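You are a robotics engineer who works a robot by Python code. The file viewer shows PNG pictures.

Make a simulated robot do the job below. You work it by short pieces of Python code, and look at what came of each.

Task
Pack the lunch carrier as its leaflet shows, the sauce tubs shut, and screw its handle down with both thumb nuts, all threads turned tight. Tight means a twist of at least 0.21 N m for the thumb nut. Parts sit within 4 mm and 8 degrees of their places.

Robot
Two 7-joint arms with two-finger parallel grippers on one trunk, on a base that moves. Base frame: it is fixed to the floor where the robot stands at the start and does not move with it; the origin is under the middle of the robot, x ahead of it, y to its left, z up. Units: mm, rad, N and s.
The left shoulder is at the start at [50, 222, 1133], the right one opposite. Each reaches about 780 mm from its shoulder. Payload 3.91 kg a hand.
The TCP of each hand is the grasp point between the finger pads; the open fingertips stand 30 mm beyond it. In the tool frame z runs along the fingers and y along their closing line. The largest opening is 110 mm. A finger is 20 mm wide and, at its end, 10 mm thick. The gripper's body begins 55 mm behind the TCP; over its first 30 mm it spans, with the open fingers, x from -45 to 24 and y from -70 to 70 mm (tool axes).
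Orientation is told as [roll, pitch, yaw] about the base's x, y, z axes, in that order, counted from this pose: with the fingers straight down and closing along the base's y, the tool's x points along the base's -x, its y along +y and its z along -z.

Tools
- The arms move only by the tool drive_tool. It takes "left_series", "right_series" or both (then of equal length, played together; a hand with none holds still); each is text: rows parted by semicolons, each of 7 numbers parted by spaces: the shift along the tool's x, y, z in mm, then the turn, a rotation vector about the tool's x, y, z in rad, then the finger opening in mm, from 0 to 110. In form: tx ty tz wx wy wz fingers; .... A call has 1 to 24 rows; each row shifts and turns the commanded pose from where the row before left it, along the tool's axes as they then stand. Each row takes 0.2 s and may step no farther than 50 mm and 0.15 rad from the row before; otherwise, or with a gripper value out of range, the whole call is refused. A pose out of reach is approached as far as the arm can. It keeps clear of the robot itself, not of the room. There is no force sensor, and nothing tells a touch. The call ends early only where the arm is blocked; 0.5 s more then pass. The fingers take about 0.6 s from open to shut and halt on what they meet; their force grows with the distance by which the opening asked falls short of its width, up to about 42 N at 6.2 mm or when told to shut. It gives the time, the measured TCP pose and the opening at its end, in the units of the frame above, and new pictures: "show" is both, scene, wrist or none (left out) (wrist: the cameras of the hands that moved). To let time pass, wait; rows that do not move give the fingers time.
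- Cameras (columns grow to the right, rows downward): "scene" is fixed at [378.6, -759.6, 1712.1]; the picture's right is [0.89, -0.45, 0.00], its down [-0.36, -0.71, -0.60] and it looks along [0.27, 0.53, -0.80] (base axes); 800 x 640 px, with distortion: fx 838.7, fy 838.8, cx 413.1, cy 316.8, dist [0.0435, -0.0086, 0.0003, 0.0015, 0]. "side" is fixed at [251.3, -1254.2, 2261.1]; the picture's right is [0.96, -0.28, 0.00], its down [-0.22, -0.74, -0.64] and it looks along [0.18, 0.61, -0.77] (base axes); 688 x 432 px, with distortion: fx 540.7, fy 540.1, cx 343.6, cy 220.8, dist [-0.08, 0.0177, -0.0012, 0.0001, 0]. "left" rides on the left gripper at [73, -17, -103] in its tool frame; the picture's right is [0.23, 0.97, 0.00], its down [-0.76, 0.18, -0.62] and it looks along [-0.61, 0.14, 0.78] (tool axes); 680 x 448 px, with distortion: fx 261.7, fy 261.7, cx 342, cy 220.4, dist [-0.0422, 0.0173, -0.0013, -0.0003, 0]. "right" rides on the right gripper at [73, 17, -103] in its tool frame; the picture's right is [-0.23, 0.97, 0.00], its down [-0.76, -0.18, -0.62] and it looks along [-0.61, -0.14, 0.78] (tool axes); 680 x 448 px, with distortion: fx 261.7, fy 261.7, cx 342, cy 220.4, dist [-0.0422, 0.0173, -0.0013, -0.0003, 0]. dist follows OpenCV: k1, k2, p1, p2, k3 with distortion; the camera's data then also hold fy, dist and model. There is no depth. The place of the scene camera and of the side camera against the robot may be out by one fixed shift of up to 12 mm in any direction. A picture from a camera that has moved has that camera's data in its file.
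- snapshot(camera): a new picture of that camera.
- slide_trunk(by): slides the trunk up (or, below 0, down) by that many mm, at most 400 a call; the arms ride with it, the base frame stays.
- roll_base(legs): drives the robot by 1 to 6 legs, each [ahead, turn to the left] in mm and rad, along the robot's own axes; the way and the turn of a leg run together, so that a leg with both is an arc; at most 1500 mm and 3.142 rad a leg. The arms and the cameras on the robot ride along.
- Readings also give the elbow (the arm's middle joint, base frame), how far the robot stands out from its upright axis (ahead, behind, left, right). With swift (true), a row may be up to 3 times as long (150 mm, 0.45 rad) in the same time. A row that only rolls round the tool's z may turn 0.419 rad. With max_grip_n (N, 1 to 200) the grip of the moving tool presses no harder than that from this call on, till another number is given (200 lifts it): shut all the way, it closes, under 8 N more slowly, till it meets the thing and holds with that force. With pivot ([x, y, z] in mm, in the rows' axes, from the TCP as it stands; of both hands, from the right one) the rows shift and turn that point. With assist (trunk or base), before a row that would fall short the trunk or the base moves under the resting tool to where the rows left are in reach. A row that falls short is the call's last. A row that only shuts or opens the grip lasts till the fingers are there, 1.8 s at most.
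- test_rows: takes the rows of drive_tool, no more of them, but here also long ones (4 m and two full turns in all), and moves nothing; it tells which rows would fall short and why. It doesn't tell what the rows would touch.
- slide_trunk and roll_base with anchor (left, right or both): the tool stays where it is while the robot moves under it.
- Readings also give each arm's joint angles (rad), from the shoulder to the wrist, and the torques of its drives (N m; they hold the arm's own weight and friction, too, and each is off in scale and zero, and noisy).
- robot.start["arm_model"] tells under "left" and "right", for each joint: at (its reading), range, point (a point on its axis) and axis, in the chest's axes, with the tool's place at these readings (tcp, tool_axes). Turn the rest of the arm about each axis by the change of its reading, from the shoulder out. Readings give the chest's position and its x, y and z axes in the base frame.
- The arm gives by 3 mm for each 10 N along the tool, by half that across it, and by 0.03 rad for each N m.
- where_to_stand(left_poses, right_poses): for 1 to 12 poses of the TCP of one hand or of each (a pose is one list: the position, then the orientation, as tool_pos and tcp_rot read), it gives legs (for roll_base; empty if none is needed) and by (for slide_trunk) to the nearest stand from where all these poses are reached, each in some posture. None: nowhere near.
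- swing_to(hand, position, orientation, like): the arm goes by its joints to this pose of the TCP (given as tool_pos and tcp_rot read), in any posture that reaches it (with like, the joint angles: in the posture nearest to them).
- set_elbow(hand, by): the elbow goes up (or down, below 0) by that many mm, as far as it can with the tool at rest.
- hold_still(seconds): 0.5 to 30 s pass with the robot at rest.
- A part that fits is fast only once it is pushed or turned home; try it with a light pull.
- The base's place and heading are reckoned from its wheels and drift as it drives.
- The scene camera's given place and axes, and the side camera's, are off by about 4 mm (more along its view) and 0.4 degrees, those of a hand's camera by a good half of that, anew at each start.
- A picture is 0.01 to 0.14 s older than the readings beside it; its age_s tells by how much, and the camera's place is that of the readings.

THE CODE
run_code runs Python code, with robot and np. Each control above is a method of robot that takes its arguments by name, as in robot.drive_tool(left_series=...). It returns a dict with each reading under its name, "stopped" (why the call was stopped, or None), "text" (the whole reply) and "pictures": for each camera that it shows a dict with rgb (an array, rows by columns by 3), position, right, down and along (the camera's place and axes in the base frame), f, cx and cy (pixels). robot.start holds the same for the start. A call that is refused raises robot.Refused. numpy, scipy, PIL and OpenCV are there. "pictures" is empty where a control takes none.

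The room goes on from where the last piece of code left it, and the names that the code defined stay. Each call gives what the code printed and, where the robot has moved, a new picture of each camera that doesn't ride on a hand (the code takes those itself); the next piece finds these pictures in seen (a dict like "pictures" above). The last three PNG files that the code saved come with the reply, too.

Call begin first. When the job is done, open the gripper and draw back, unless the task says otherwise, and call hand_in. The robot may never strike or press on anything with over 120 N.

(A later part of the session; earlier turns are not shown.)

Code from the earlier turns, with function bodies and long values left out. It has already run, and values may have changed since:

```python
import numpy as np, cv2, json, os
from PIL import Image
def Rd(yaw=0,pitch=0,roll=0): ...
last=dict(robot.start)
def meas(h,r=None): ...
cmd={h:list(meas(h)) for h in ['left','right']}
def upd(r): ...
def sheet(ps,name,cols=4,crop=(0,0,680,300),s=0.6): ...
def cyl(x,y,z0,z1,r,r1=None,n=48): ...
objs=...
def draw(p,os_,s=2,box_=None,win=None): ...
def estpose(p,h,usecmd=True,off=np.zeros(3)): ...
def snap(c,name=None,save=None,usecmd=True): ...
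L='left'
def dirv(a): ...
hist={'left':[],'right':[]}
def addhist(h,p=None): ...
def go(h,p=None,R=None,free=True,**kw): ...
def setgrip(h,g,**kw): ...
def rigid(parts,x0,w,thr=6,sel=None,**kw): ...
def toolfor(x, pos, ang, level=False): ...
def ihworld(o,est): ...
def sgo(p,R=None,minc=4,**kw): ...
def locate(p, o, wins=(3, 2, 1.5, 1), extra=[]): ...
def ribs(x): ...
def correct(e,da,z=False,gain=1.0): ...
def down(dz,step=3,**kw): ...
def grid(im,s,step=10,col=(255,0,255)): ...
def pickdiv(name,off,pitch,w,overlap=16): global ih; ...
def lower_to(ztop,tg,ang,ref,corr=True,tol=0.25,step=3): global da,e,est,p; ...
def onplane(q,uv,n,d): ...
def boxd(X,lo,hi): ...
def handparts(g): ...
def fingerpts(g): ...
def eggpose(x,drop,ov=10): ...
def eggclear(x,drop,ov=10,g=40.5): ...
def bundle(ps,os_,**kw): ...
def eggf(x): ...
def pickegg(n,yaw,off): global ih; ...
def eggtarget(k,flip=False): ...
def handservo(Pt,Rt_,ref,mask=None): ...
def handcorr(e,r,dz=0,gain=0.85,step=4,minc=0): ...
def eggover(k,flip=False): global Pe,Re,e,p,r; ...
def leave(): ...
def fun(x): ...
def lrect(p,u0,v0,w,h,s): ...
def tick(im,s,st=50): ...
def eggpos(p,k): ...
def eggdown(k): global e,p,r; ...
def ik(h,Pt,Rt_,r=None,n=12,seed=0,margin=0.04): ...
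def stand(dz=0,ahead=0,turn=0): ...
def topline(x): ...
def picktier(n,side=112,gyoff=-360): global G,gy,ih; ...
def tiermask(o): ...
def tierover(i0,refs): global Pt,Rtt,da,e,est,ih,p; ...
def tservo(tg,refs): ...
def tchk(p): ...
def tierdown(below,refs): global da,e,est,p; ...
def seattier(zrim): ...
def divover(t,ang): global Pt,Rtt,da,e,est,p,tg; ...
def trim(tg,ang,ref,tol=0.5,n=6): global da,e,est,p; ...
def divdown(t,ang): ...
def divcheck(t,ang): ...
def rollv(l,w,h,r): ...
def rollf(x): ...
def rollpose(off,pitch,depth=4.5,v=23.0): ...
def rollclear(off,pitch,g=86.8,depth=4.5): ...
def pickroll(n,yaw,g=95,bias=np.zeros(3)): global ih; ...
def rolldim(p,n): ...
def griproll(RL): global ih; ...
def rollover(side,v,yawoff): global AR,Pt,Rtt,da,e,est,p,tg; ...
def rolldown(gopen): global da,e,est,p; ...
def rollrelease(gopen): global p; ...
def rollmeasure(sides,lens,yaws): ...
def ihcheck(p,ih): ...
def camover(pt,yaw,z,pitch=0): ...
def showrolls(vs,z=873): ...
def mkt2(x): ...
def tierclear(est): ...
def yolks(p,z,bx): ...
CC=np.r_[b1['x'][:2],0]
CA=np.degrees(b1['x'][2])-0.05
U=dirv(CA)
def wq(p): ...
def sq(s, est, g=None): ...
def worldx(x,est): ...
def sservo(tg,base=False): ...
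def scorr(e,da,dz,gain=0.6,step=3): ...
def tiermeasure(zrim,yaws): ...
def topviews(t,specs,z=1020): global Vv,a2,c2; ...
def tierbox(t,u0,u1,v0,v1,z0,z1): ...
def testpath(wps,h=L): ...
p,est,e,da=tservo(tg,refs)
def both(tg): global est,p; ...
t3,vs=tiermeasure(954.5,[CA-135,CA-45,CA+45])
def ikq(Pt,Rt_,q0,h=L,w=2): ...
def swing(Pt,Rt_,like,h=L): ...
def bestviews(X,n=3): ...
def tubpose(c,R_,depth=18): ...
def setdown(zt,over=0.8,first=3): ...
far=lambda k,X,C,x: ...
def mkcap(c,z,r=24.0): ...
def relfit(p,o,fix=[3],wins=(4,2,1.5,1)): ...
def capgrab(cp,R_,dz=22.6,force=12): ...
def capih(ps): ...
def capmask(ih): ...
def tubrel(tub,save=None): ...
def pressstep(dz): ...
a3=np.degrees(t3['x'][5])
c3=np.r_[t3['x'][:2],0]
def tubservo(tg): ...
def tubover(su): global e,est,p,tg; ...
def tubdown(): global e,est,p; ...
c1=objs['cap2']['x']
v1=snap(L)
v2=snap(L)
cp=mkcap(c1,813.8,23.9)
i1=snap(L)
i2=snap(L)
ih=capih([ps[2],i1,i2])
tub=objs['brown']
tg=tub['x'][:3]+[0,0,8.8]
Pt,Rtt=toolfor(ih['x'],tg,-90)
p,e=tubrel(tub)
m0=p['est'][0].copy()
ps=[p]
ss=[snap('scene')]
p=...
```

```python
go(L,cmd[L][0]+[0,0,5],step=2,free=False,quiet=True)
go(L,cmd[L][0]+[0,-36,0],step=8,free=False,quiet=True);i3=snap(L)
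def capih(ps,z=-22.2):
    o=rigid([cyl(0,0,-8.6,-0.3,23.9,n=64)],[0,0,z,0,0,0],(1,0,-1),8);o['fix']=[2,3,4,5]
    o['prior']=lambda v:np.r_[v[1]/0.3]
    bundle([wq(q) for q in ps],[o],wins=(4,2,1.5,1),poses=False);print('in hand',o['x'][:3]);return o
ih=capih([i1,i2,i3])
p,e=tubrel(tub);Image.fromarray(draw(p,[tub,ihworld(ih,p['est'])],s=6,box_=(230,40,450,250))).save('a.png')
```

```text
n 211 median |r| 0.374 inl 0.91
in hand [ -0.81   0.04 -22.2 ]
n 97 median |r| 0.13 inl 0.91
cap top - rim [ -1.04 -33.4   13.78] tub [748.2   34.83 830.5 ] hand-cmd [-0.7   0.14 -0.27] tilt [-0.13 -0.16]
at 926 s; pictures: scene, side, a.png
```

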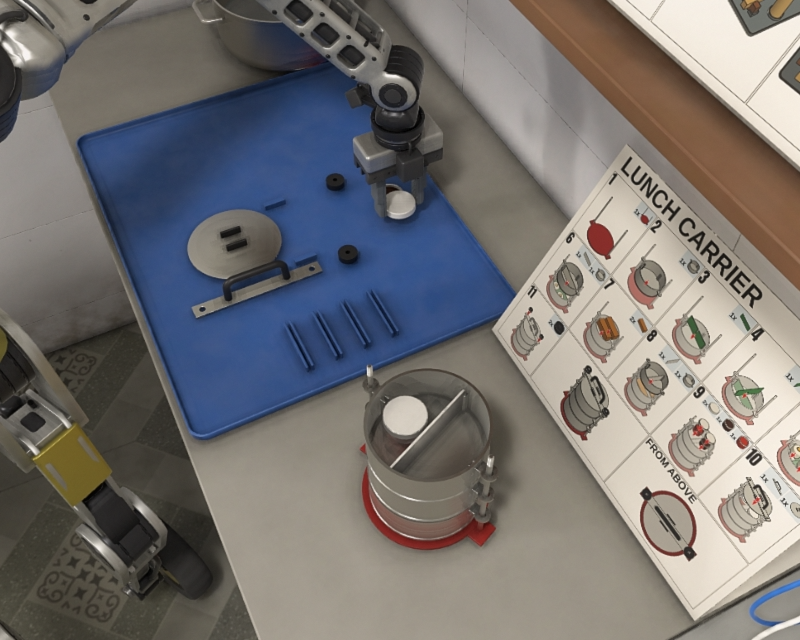

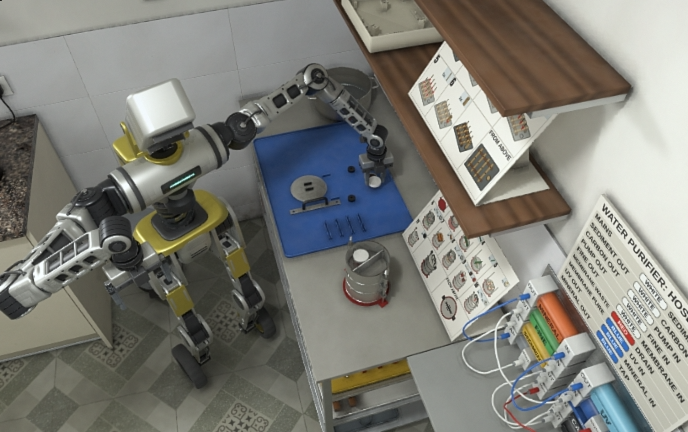

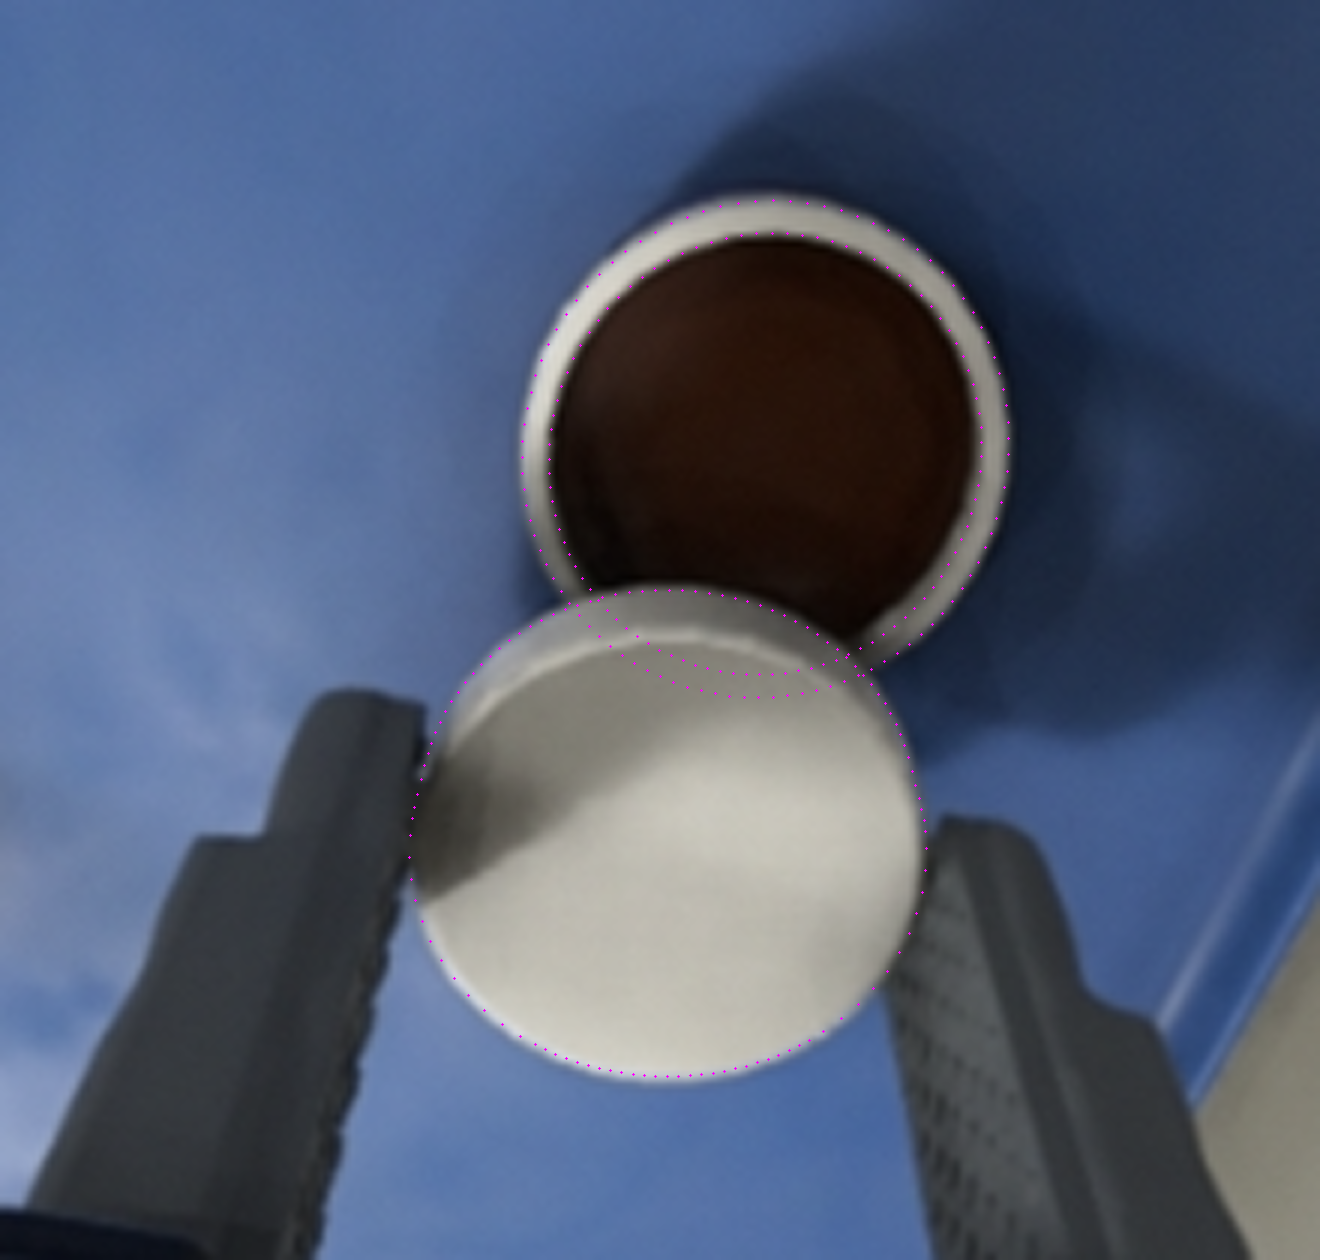

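```python
go(L,cmd[L][0]-e*[1,1,0]+[0,-12,-0.5],step=8,free=False,quiet=True)
p,e=tubrel(tub);m0=p['est'][0].copy();assert np.abs(e[:2]-[0,-12]).max()<1.5
go(L,cmd[L][0]-e*[0.7,1,0],step=6,free=False,quiet=True)
p=snap(L);print('now',e+p['est'][0]-m0);ps=[p];ss=[snap('scene')]
for dz in (3,2.5,2.0):
    go(L,cmd[L][0]-[0,0,dz],step=1.5,free=False,quiet=True);p=snap(L);ps.append(p);print('now',e+p['est'][0]-m0,'hand-cmd',p['est'][0]-cmd[L][0])
ss.append(snap('scene'))
sheet(ps,'a.png',cols=4,crop=(270,100,410,240),s=3.5);sheet(ss,'b.png',cols=2,crop=(350,155,430,235),s=9)
```

```text
n 35 median |r| 0.064 inl 1.0
cap top - rim [  0.33 -11.49  12.95] tub [748.43  34.36 830.5 ] hand-cmd [-0.17  0.2  -0.6 ] tilt [-0.2  -0.11]
now [-0.69 -1.03 12.48]
now [ 0.13 -0.49  9.81] hand-cmd [-0.14 -0.29 -0.74]
now [-0.63 -1.07  7.72] hand-cmd [-0.91 -0.87 -0.33]
now [-0.59 -0.53  5.57] hand-cmd [-0.86 -0.33 -0.48]
at 930 s; pictures: scene, side, a.png, b.png
```

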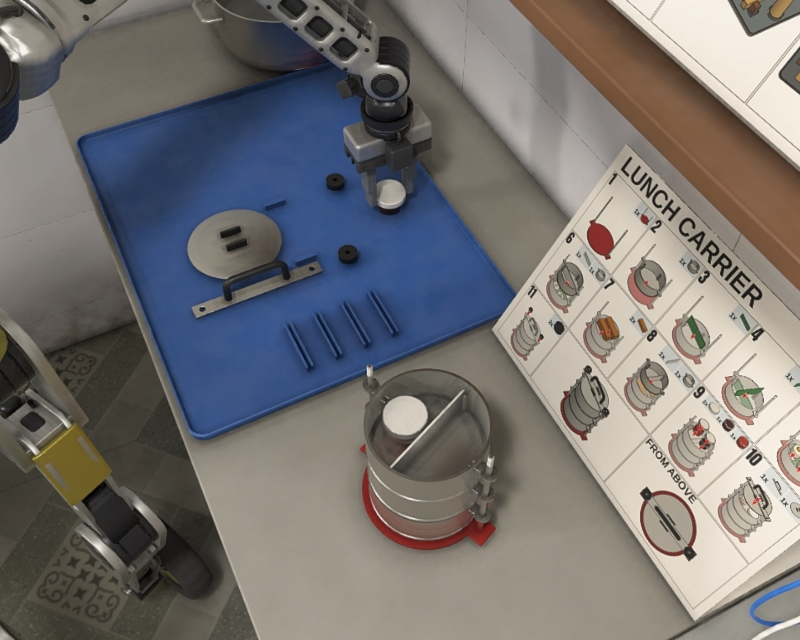

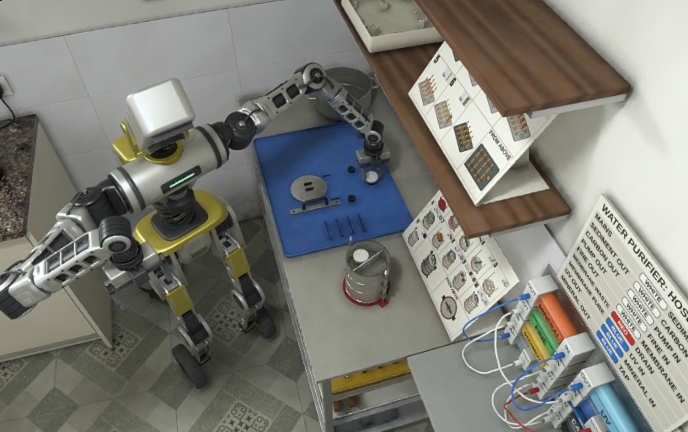

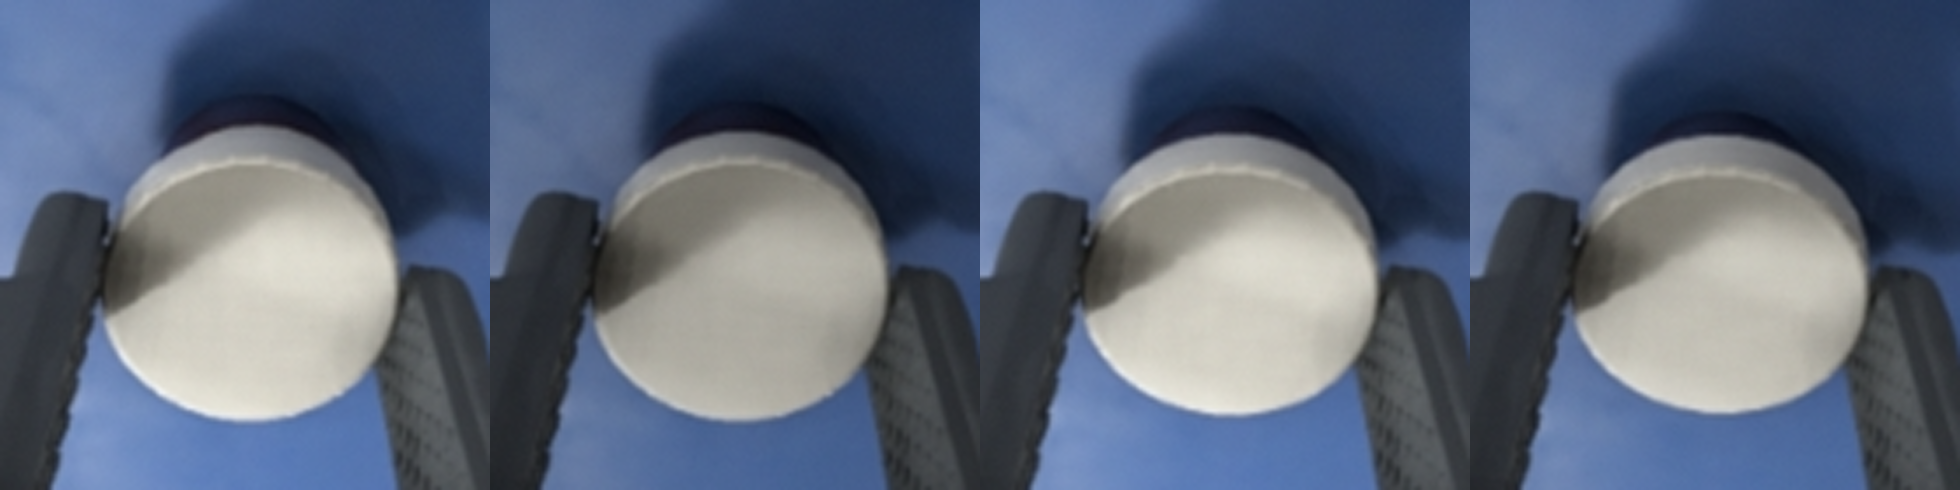

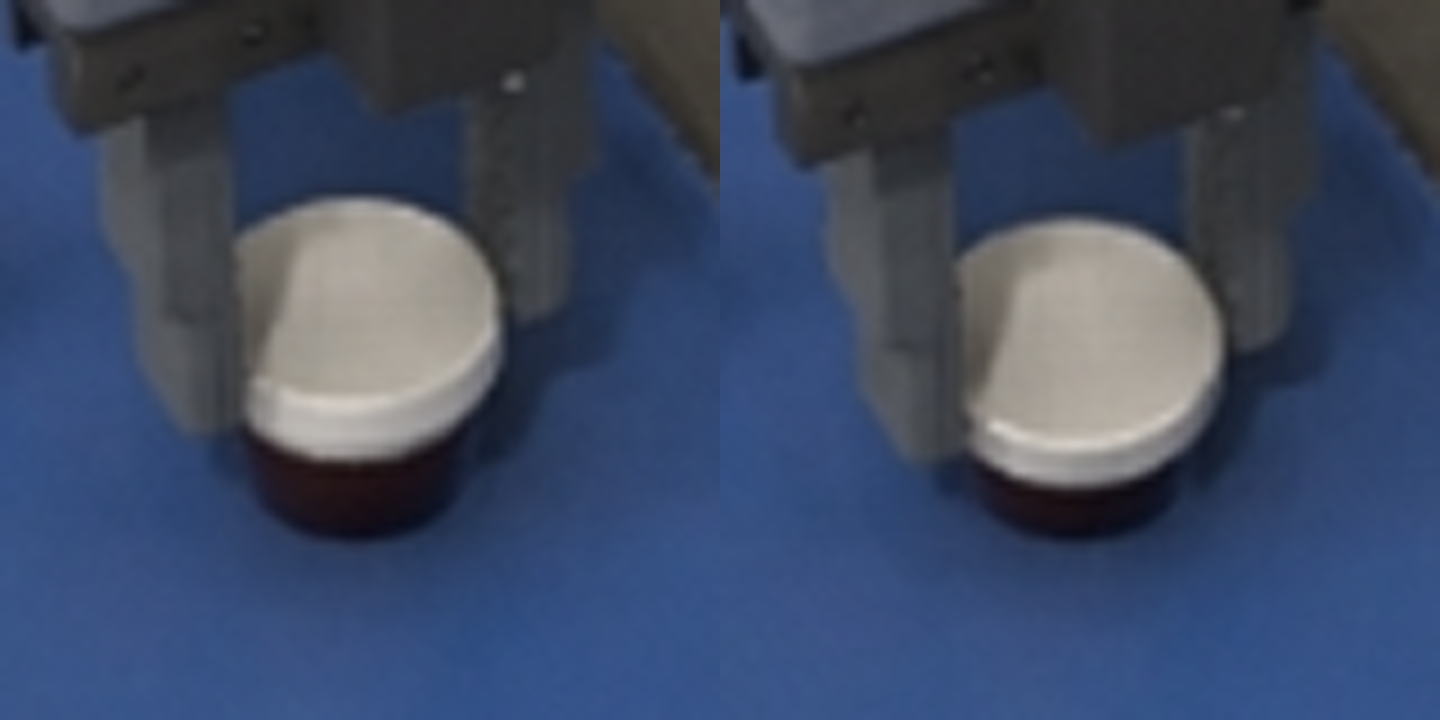

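```python
ps=[snap(L)];ss=[]
go(L,cmd[L][0]+[0.4,1.4,0],step=1,free=False,quiet=True);p=snap(L);ps.append(p);print('now',e+p['est'][0]-m0,'hand-cmd',p['est'][0]-cmd[L][0])
for dz in (1.3,1.3):
    go(L,cmd[L][0]-[0,0,dz],step=1.5,free=False,quiet=True);p=snap(L);ps.append(p);print('now',e+p['est'][0]-m0,'hand-cmd',p['est'][0]-cmd[L][0]);ss.append(snap('scene'))
sheet(ps,'a.png',cols=4,crop=(270,100,410,240),s=3.5);sheet(ss,'b.png',cols=2,crop=(350,155,430,235),s=9)
```

```text
now [0.43 0.22 5.7 ] hand-cmd [-0.25 -0.98 -0.35]
now [0.62 0.74 5.19] hand-cmd [-0.05 -0.45  0.44]
now [0.54 0.4  3.91] hand-cmd [-0.13 -0.8   0.46]
at 931 s; pictures: scene, side, a.png, b.png
```

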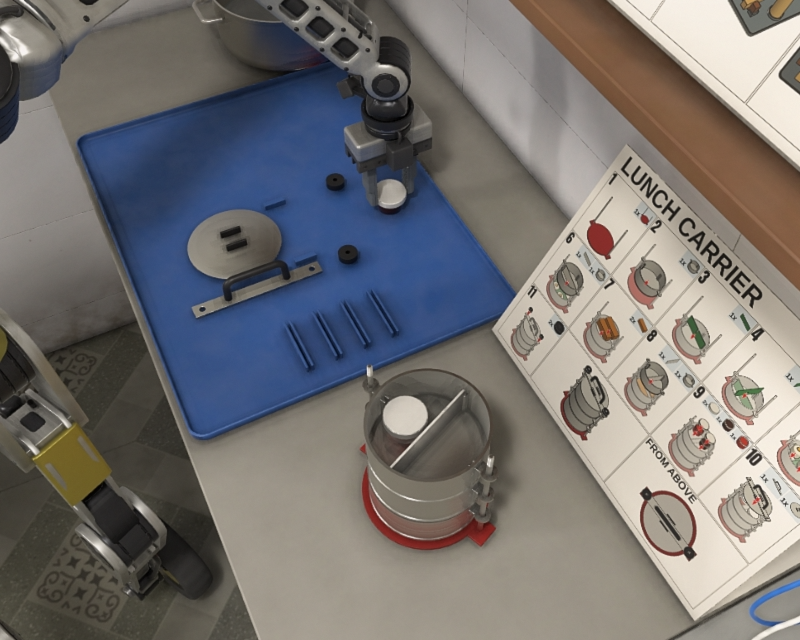

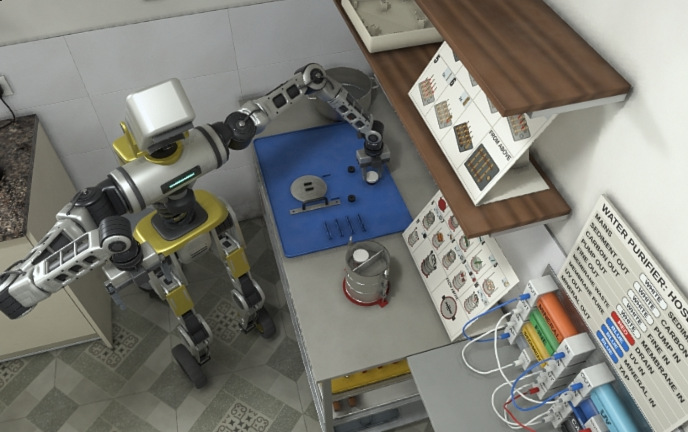

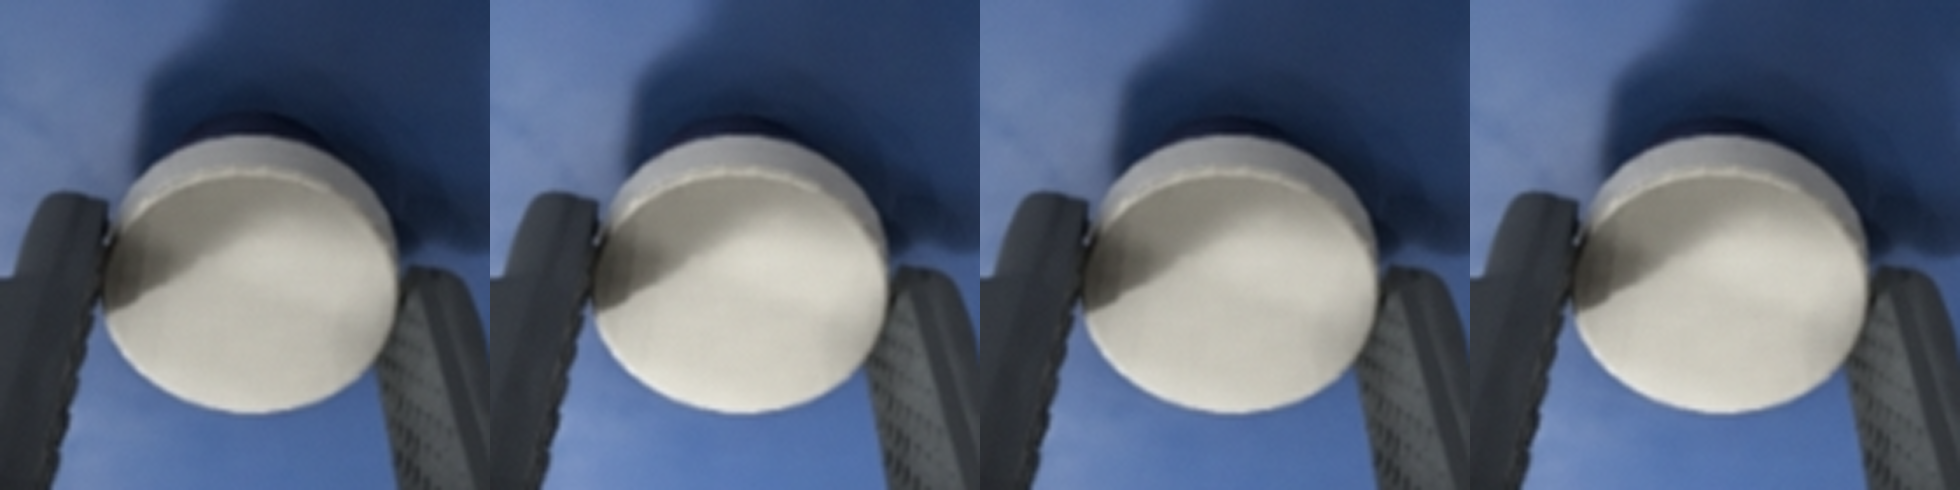

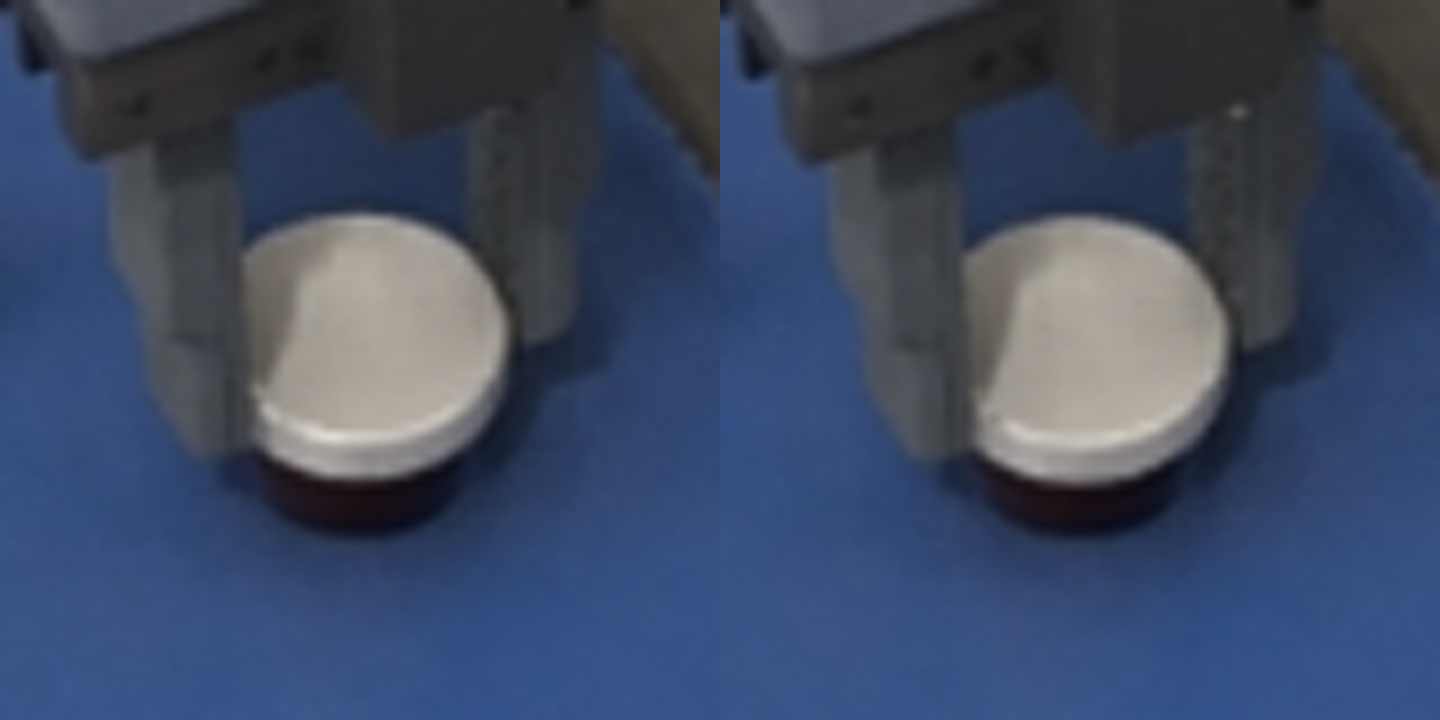

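```python
def captilt(p):
    o=rigid([cyl(0,0,-8.6,-0.3,23.9,n=64)],ih['x'],(1,0,-1),8);o['fix']=[1,2,3,5]
    bundle([wq(p)],[o],wins=(4,2,1.5,1),poses=False,verbose=False);return o['x'][0].round(2),np.degrees(o['x'][4]).round(1)
ps=[];ss=[]
for i in range(4):
    go(L,cmd[L][0]-[0,0,1.3],step=1.5,free=False,quiet=True);p=snap(L);ps.append(p);zz=estpose(p,L,False)[0][2]
    print('cap top z %.2f'%(zz+ih['x'][2]),'lag %.2f'%(zz-cmd[L][0][2]),captilt(p),last['left_finger_gap']);ss.append(snap('scene'))
    if abs(captilt(p)[1])>13: break
sheet(ps,'a.png',cols=len(ps),crop=(270,100,410,240),s=3.5);sheet(ss,'b.png',cols=len(ss),crop=(360,165,420,225),s=8)
```

```text
cap top z 831.60 lag -1.05 (np.float64(-1.29), np.float64(-2.8)) 47.2
cap top z 831.67 lag 0.32 (np.float64(-1.27), np.float64(-3.2)) 47.2
cap top z 831.57 lag 1.52 (np.float64(-1.4), np.float64(-3.7)) 47.2
cap top z 831.32 lag 2.57 (np.float64(-1.32), np.float64(-4.7)) 47.5
at 933 s; pictures: scene, side, a.png, b.png
```

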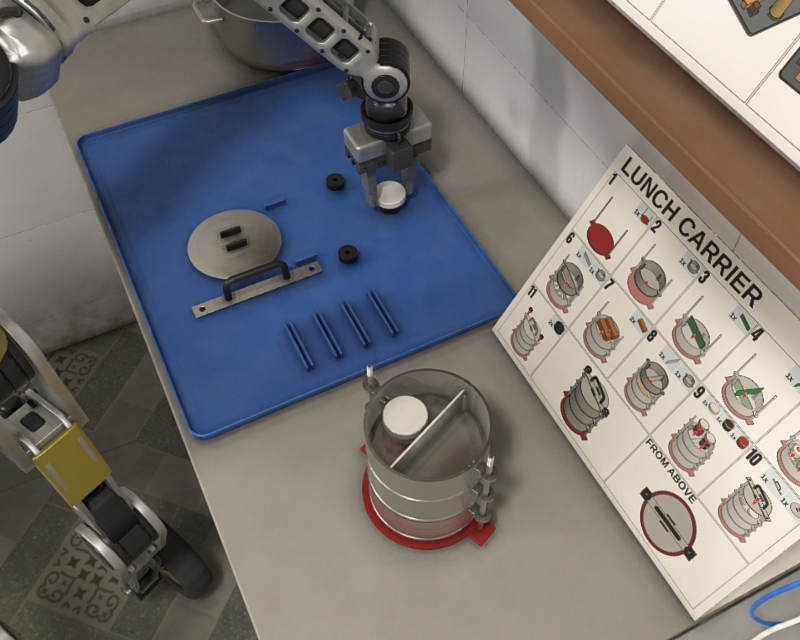

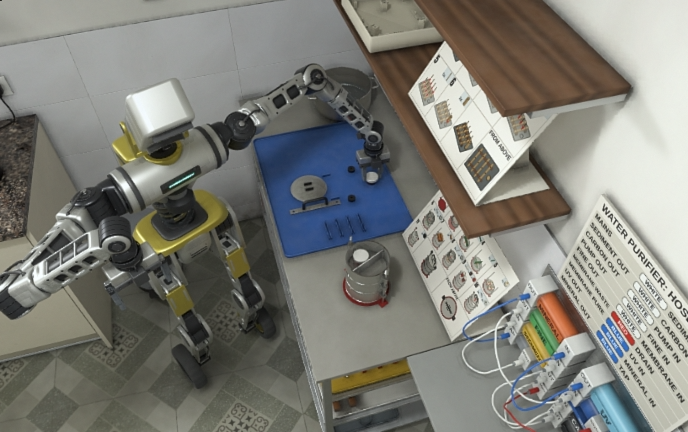

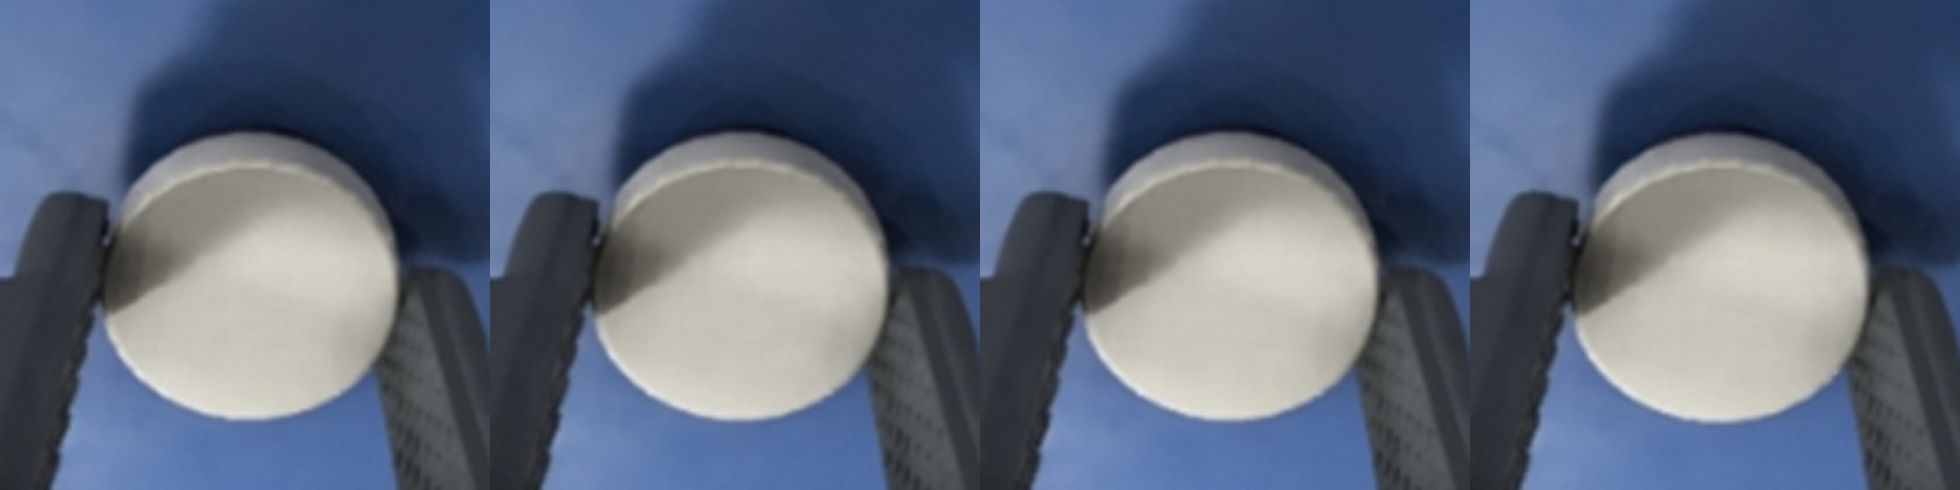

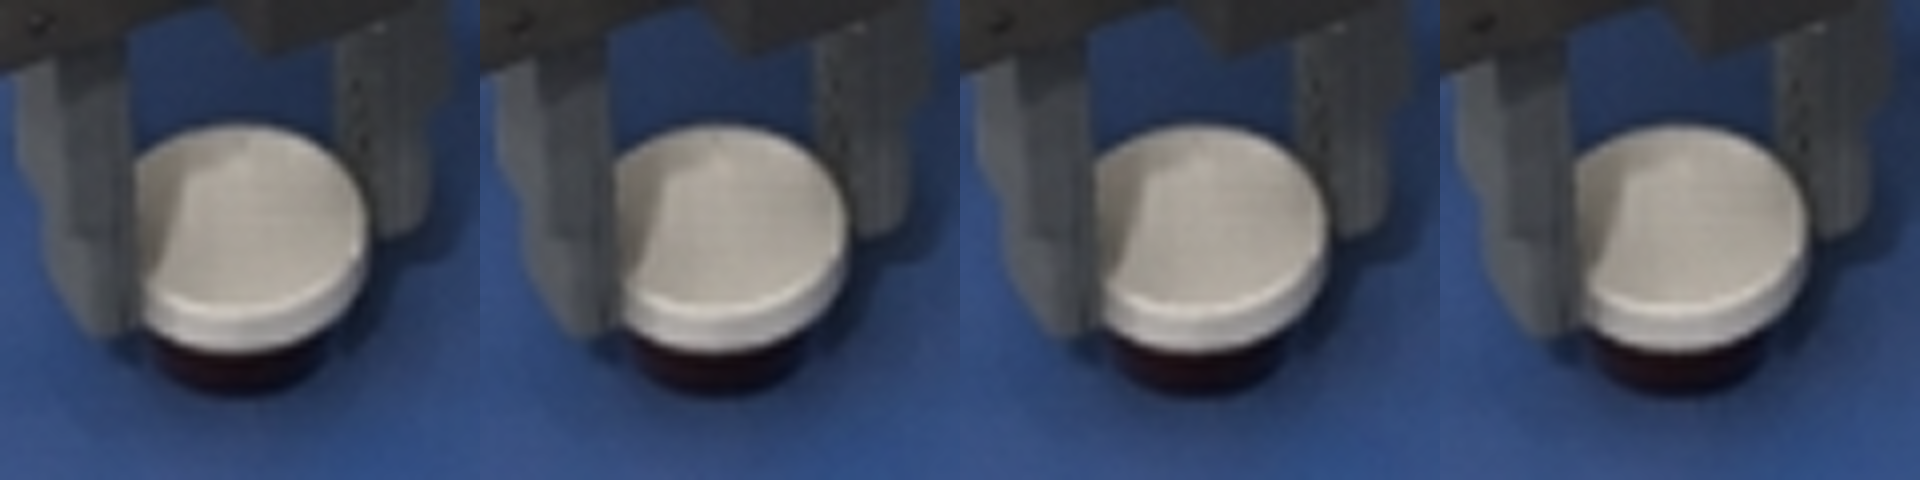

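```python
setgrip(L,40,max_grip_n=20)
go(L,cmd[L][0]-[0,0,1.6],step=1.5,free=False,quiet=True);p=snap(L);zz=estpose(p,L,False)[0][2];print(zz+ih['x'][2],zz-cmd[L][0][2])
ps=[p];ss=[snap('scene')]
go(L,cmd[L][0]+[0,0,5+3],step=2,free=False,quiet=True);ps.append(snap(L));ss.append(snap('scene'))
go(L,cmd[L][0]+[0,0,6],step=3,free=False,quiet=True);upd(robot.hold_still(seconds=1.5));ps.append(snap(L));ss.append(snap('scene'))
print([q['est'][0][2] for q in ps])
sheet(ps,'a.png',cols=3,crop=(270,100,410,240),s=4.5);sheet(ss,'b.png',cols=3,crop=(350,155,430,235),s=8)
```

```text
gap 47.1 
832.1272516283975 4.980005737084298
[np.float64(852.582430911128), np.float64(856.8358665383516), np.float64(862.8396801315705)]
at 937 s; pictures: scene, side, a.png, b.png
```

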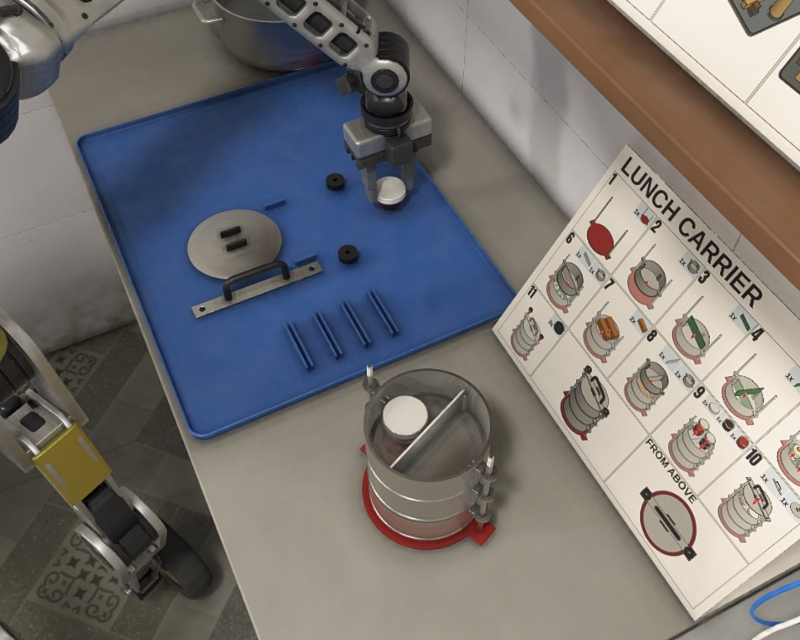

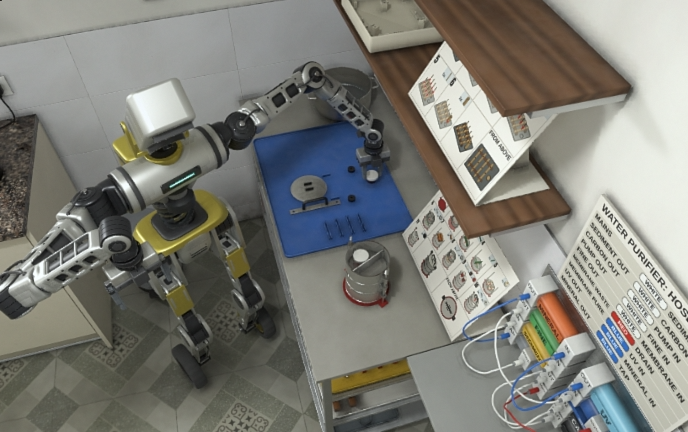

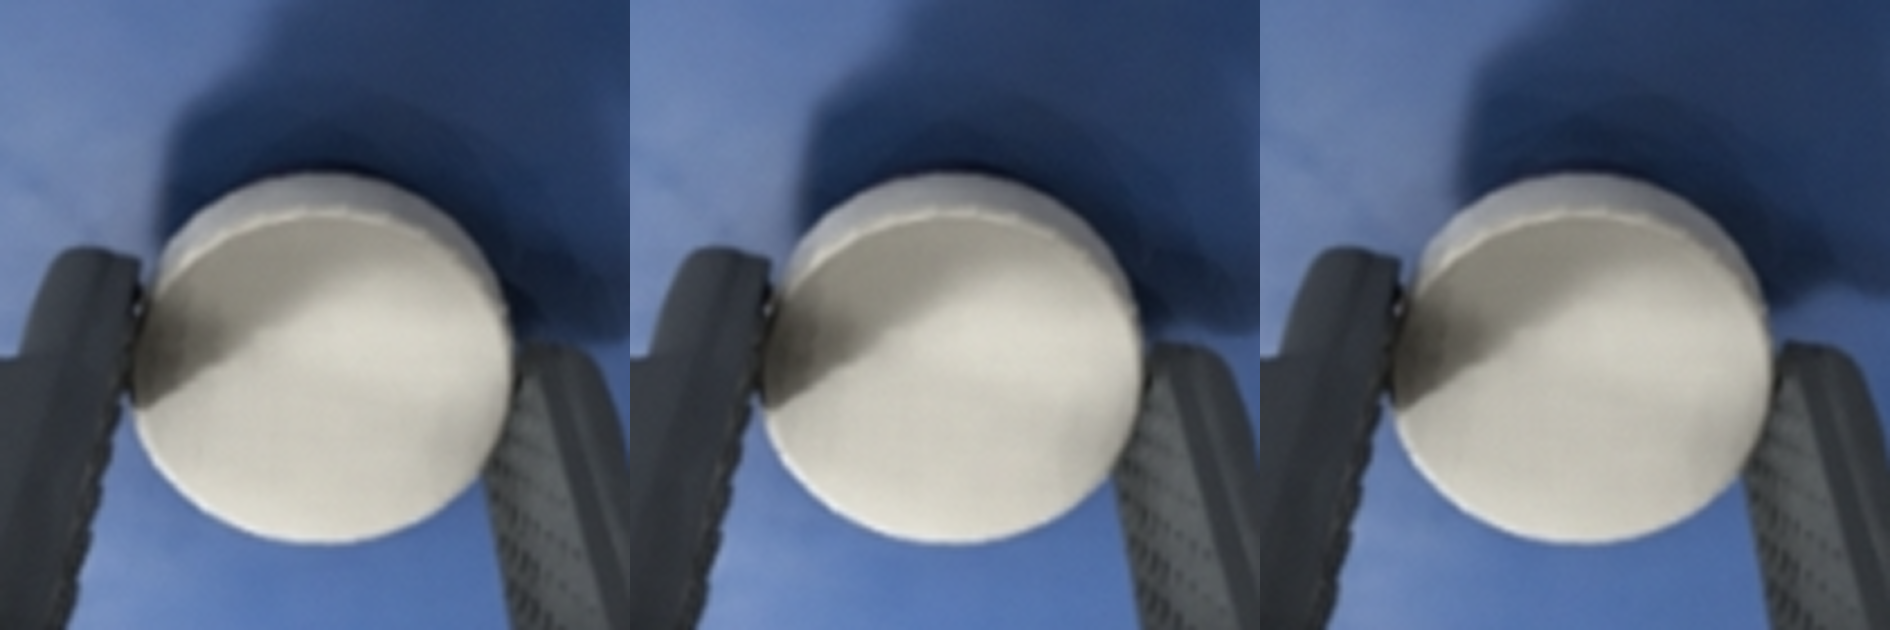

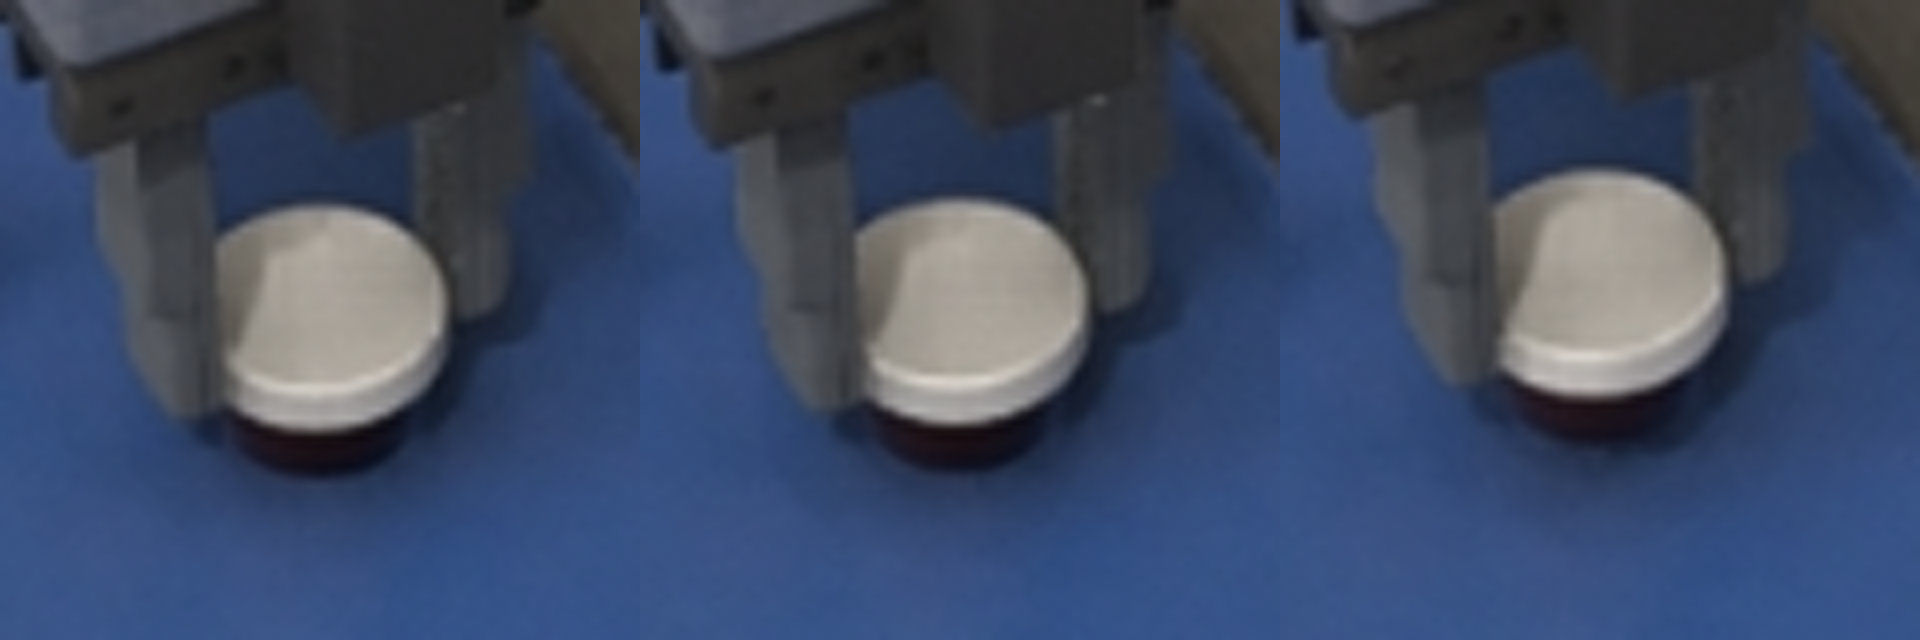

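```python
ih=capih([ps[2]],-22.0)
tubover(1);print(last['left_joint angles'],last['left_elbow'])
```

```text
n 43 median |r| 0.129 inl 0.88
in hand [  0.05   0.07 -22.  ]
err u,v,z [-1.   -0.76 52.15] hand-cmd [-1.11  0.59  0.15]
err u,v,z [-0.49 -0.26 37.82] hand-cmd [-1.34  0.83 -0.04]
[1.175, 0.864, -1.091, 1.367, 1.285, -1.682, 0.398] [577.0, -131.4, 1159.8]
at 947 s; pictures: scene, side, a.png
```

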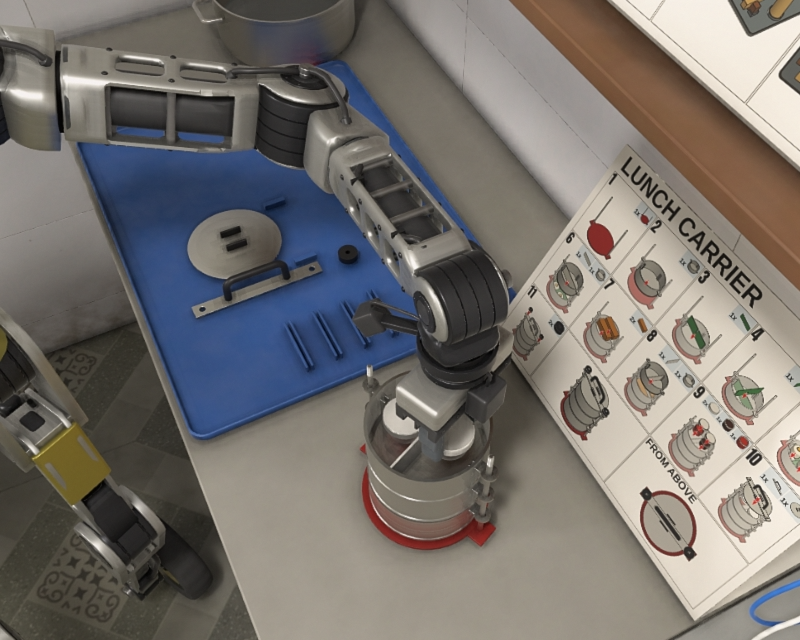

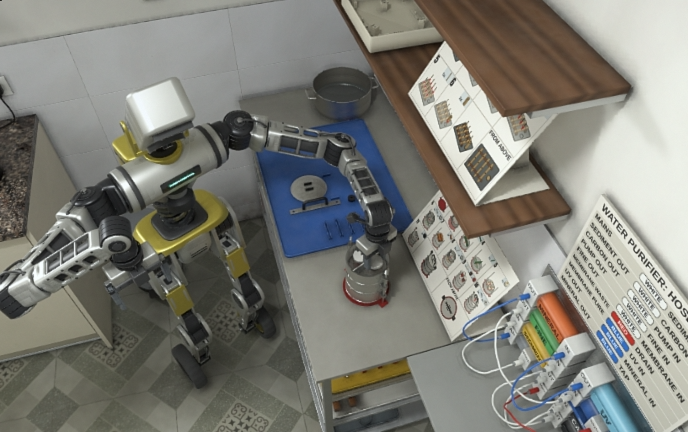

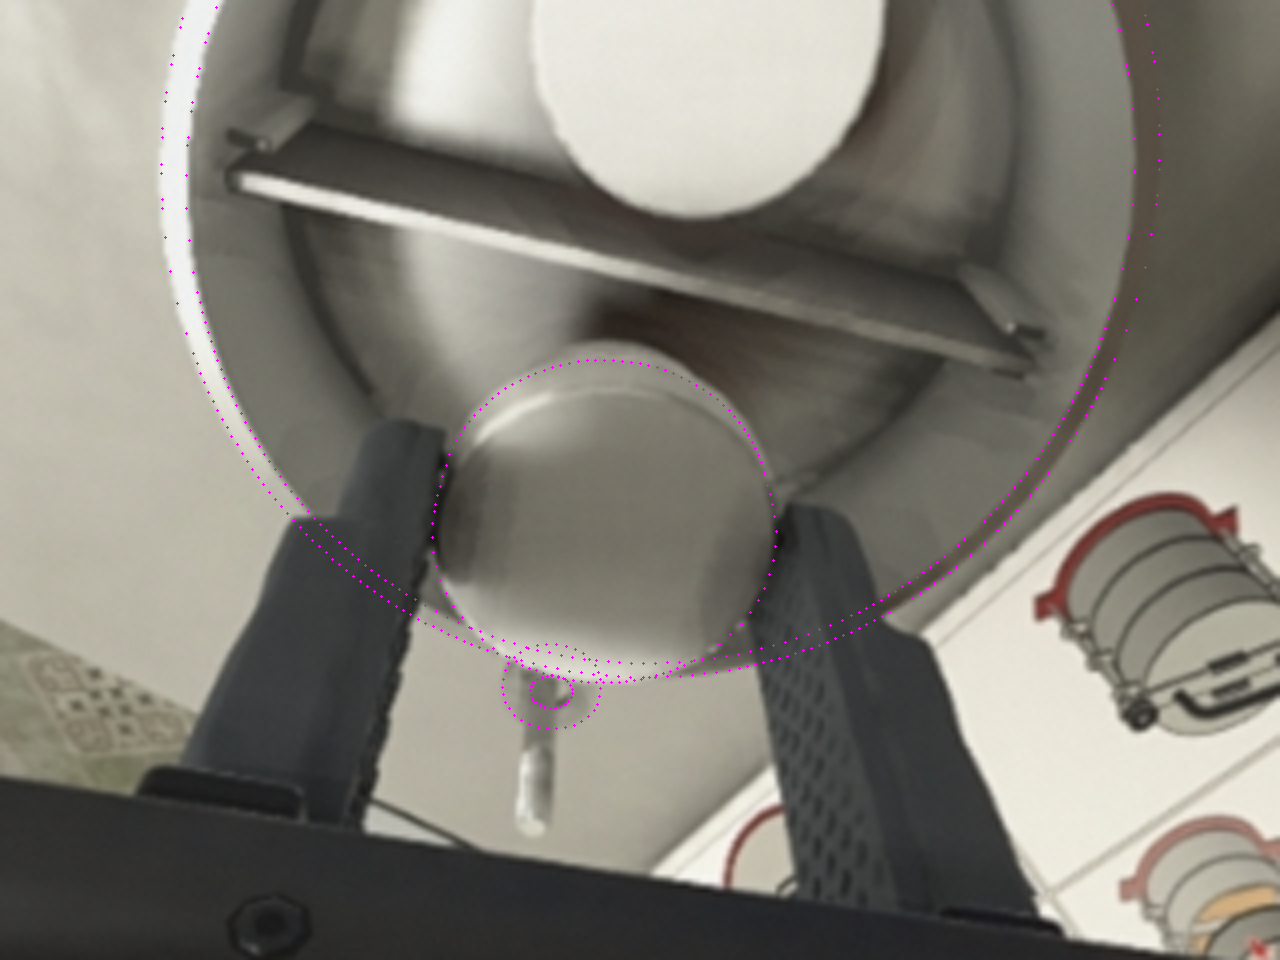

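```python
def tubdown():
    global p,est,e
    for z in (15,4,0.8,-1.0):
        sgo(cmd[L][0]-0.45*e*[1,1,0]*(z>1)-[0,0,e[2]-z],step=5 if z>1 else 1.5,free=False,quiet=True)
        p,est,e=tubservo(tg)
        if e[2]>z+1.5: print('held up');break
    assert e[2]<2.2
    down(-0.8)
    setgrip(L,54,max_grip_n=200)
    down(-15,step=5);p=snap(L);est=locate(p,t3);print(est[0]-cmd[L][0],last['left_finger_gap'])
    assert np.abs(est[0]-cmd[L][0]).max()<4
    down(-50,step=10)
tubdown()
vs=[]
sgo(CC+[0,0,1022],quiet=True,g=100)
for yaw in (a3+90,a3,a3-90,a3-180):
    sgo(CC+[0,0,1020],Rd(yaw),quiet=True);vs.append(snap(L));locate(vs[-1],t3)
os_=[]
for su in(-1,1):
    o=mkcap(c3+30*su*dirv(a3),935.3,23.9);o['w']=None;o['thr']=6;o['fix']=[3];o['sel']=lambda k,X,C,x:(X[:,:2]-x[:2])@(C[:2]-x[:2])<0
    bundle(vs,[o],wins=(3,2,1.5,1),poses=False);d=o['x'][:3]-c3;d2=o['x'][:3]-CC;print('tub u,v',d@dirv(a3),d@dirv(a3+90),'vs base',d2@U,d2@dirv(CA+90),'top',o['x'][2]);os_.append(o)
sheet([draw(q,os_,s=3,box_=(200,20,500,270)) for q in vs],'a.png',cols=2,s=1)
```

```text
err u,v,z [ 0.31 -0.21 14.3 ] hand-cmd [-1.18  0.27 -0.73]
err u,v,z [ 0.47 -0.07  4.47] hand-cmd [-1.   -0.01 -0.27]
err u,v,z [0.43 0.02 1.27] hand-cmd [-0.94  0.07  0.21]
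err u,v,z [0.4  0.02 1.02] hand-cmd [-0.96  0.1   2.23]
held up
gap 54.2 
[-1.2   0.19 -0.72] 54.2
n 122 median |r| 0.132 inl 0.95
tub u,v -30.24527771659162 -0.72218896729163 vs base -30.135502986532327 0.2635127555070824 top 936.1509552372039
n 126 median |r| 0.197 inl 0.9
tub u,v 29.938336892833096 -0.8751884459480757 vs base 30.042912232182946 1.0692534458826584 top 936.2197996779997
at 967 s; pictures: scene, side, a.png
```

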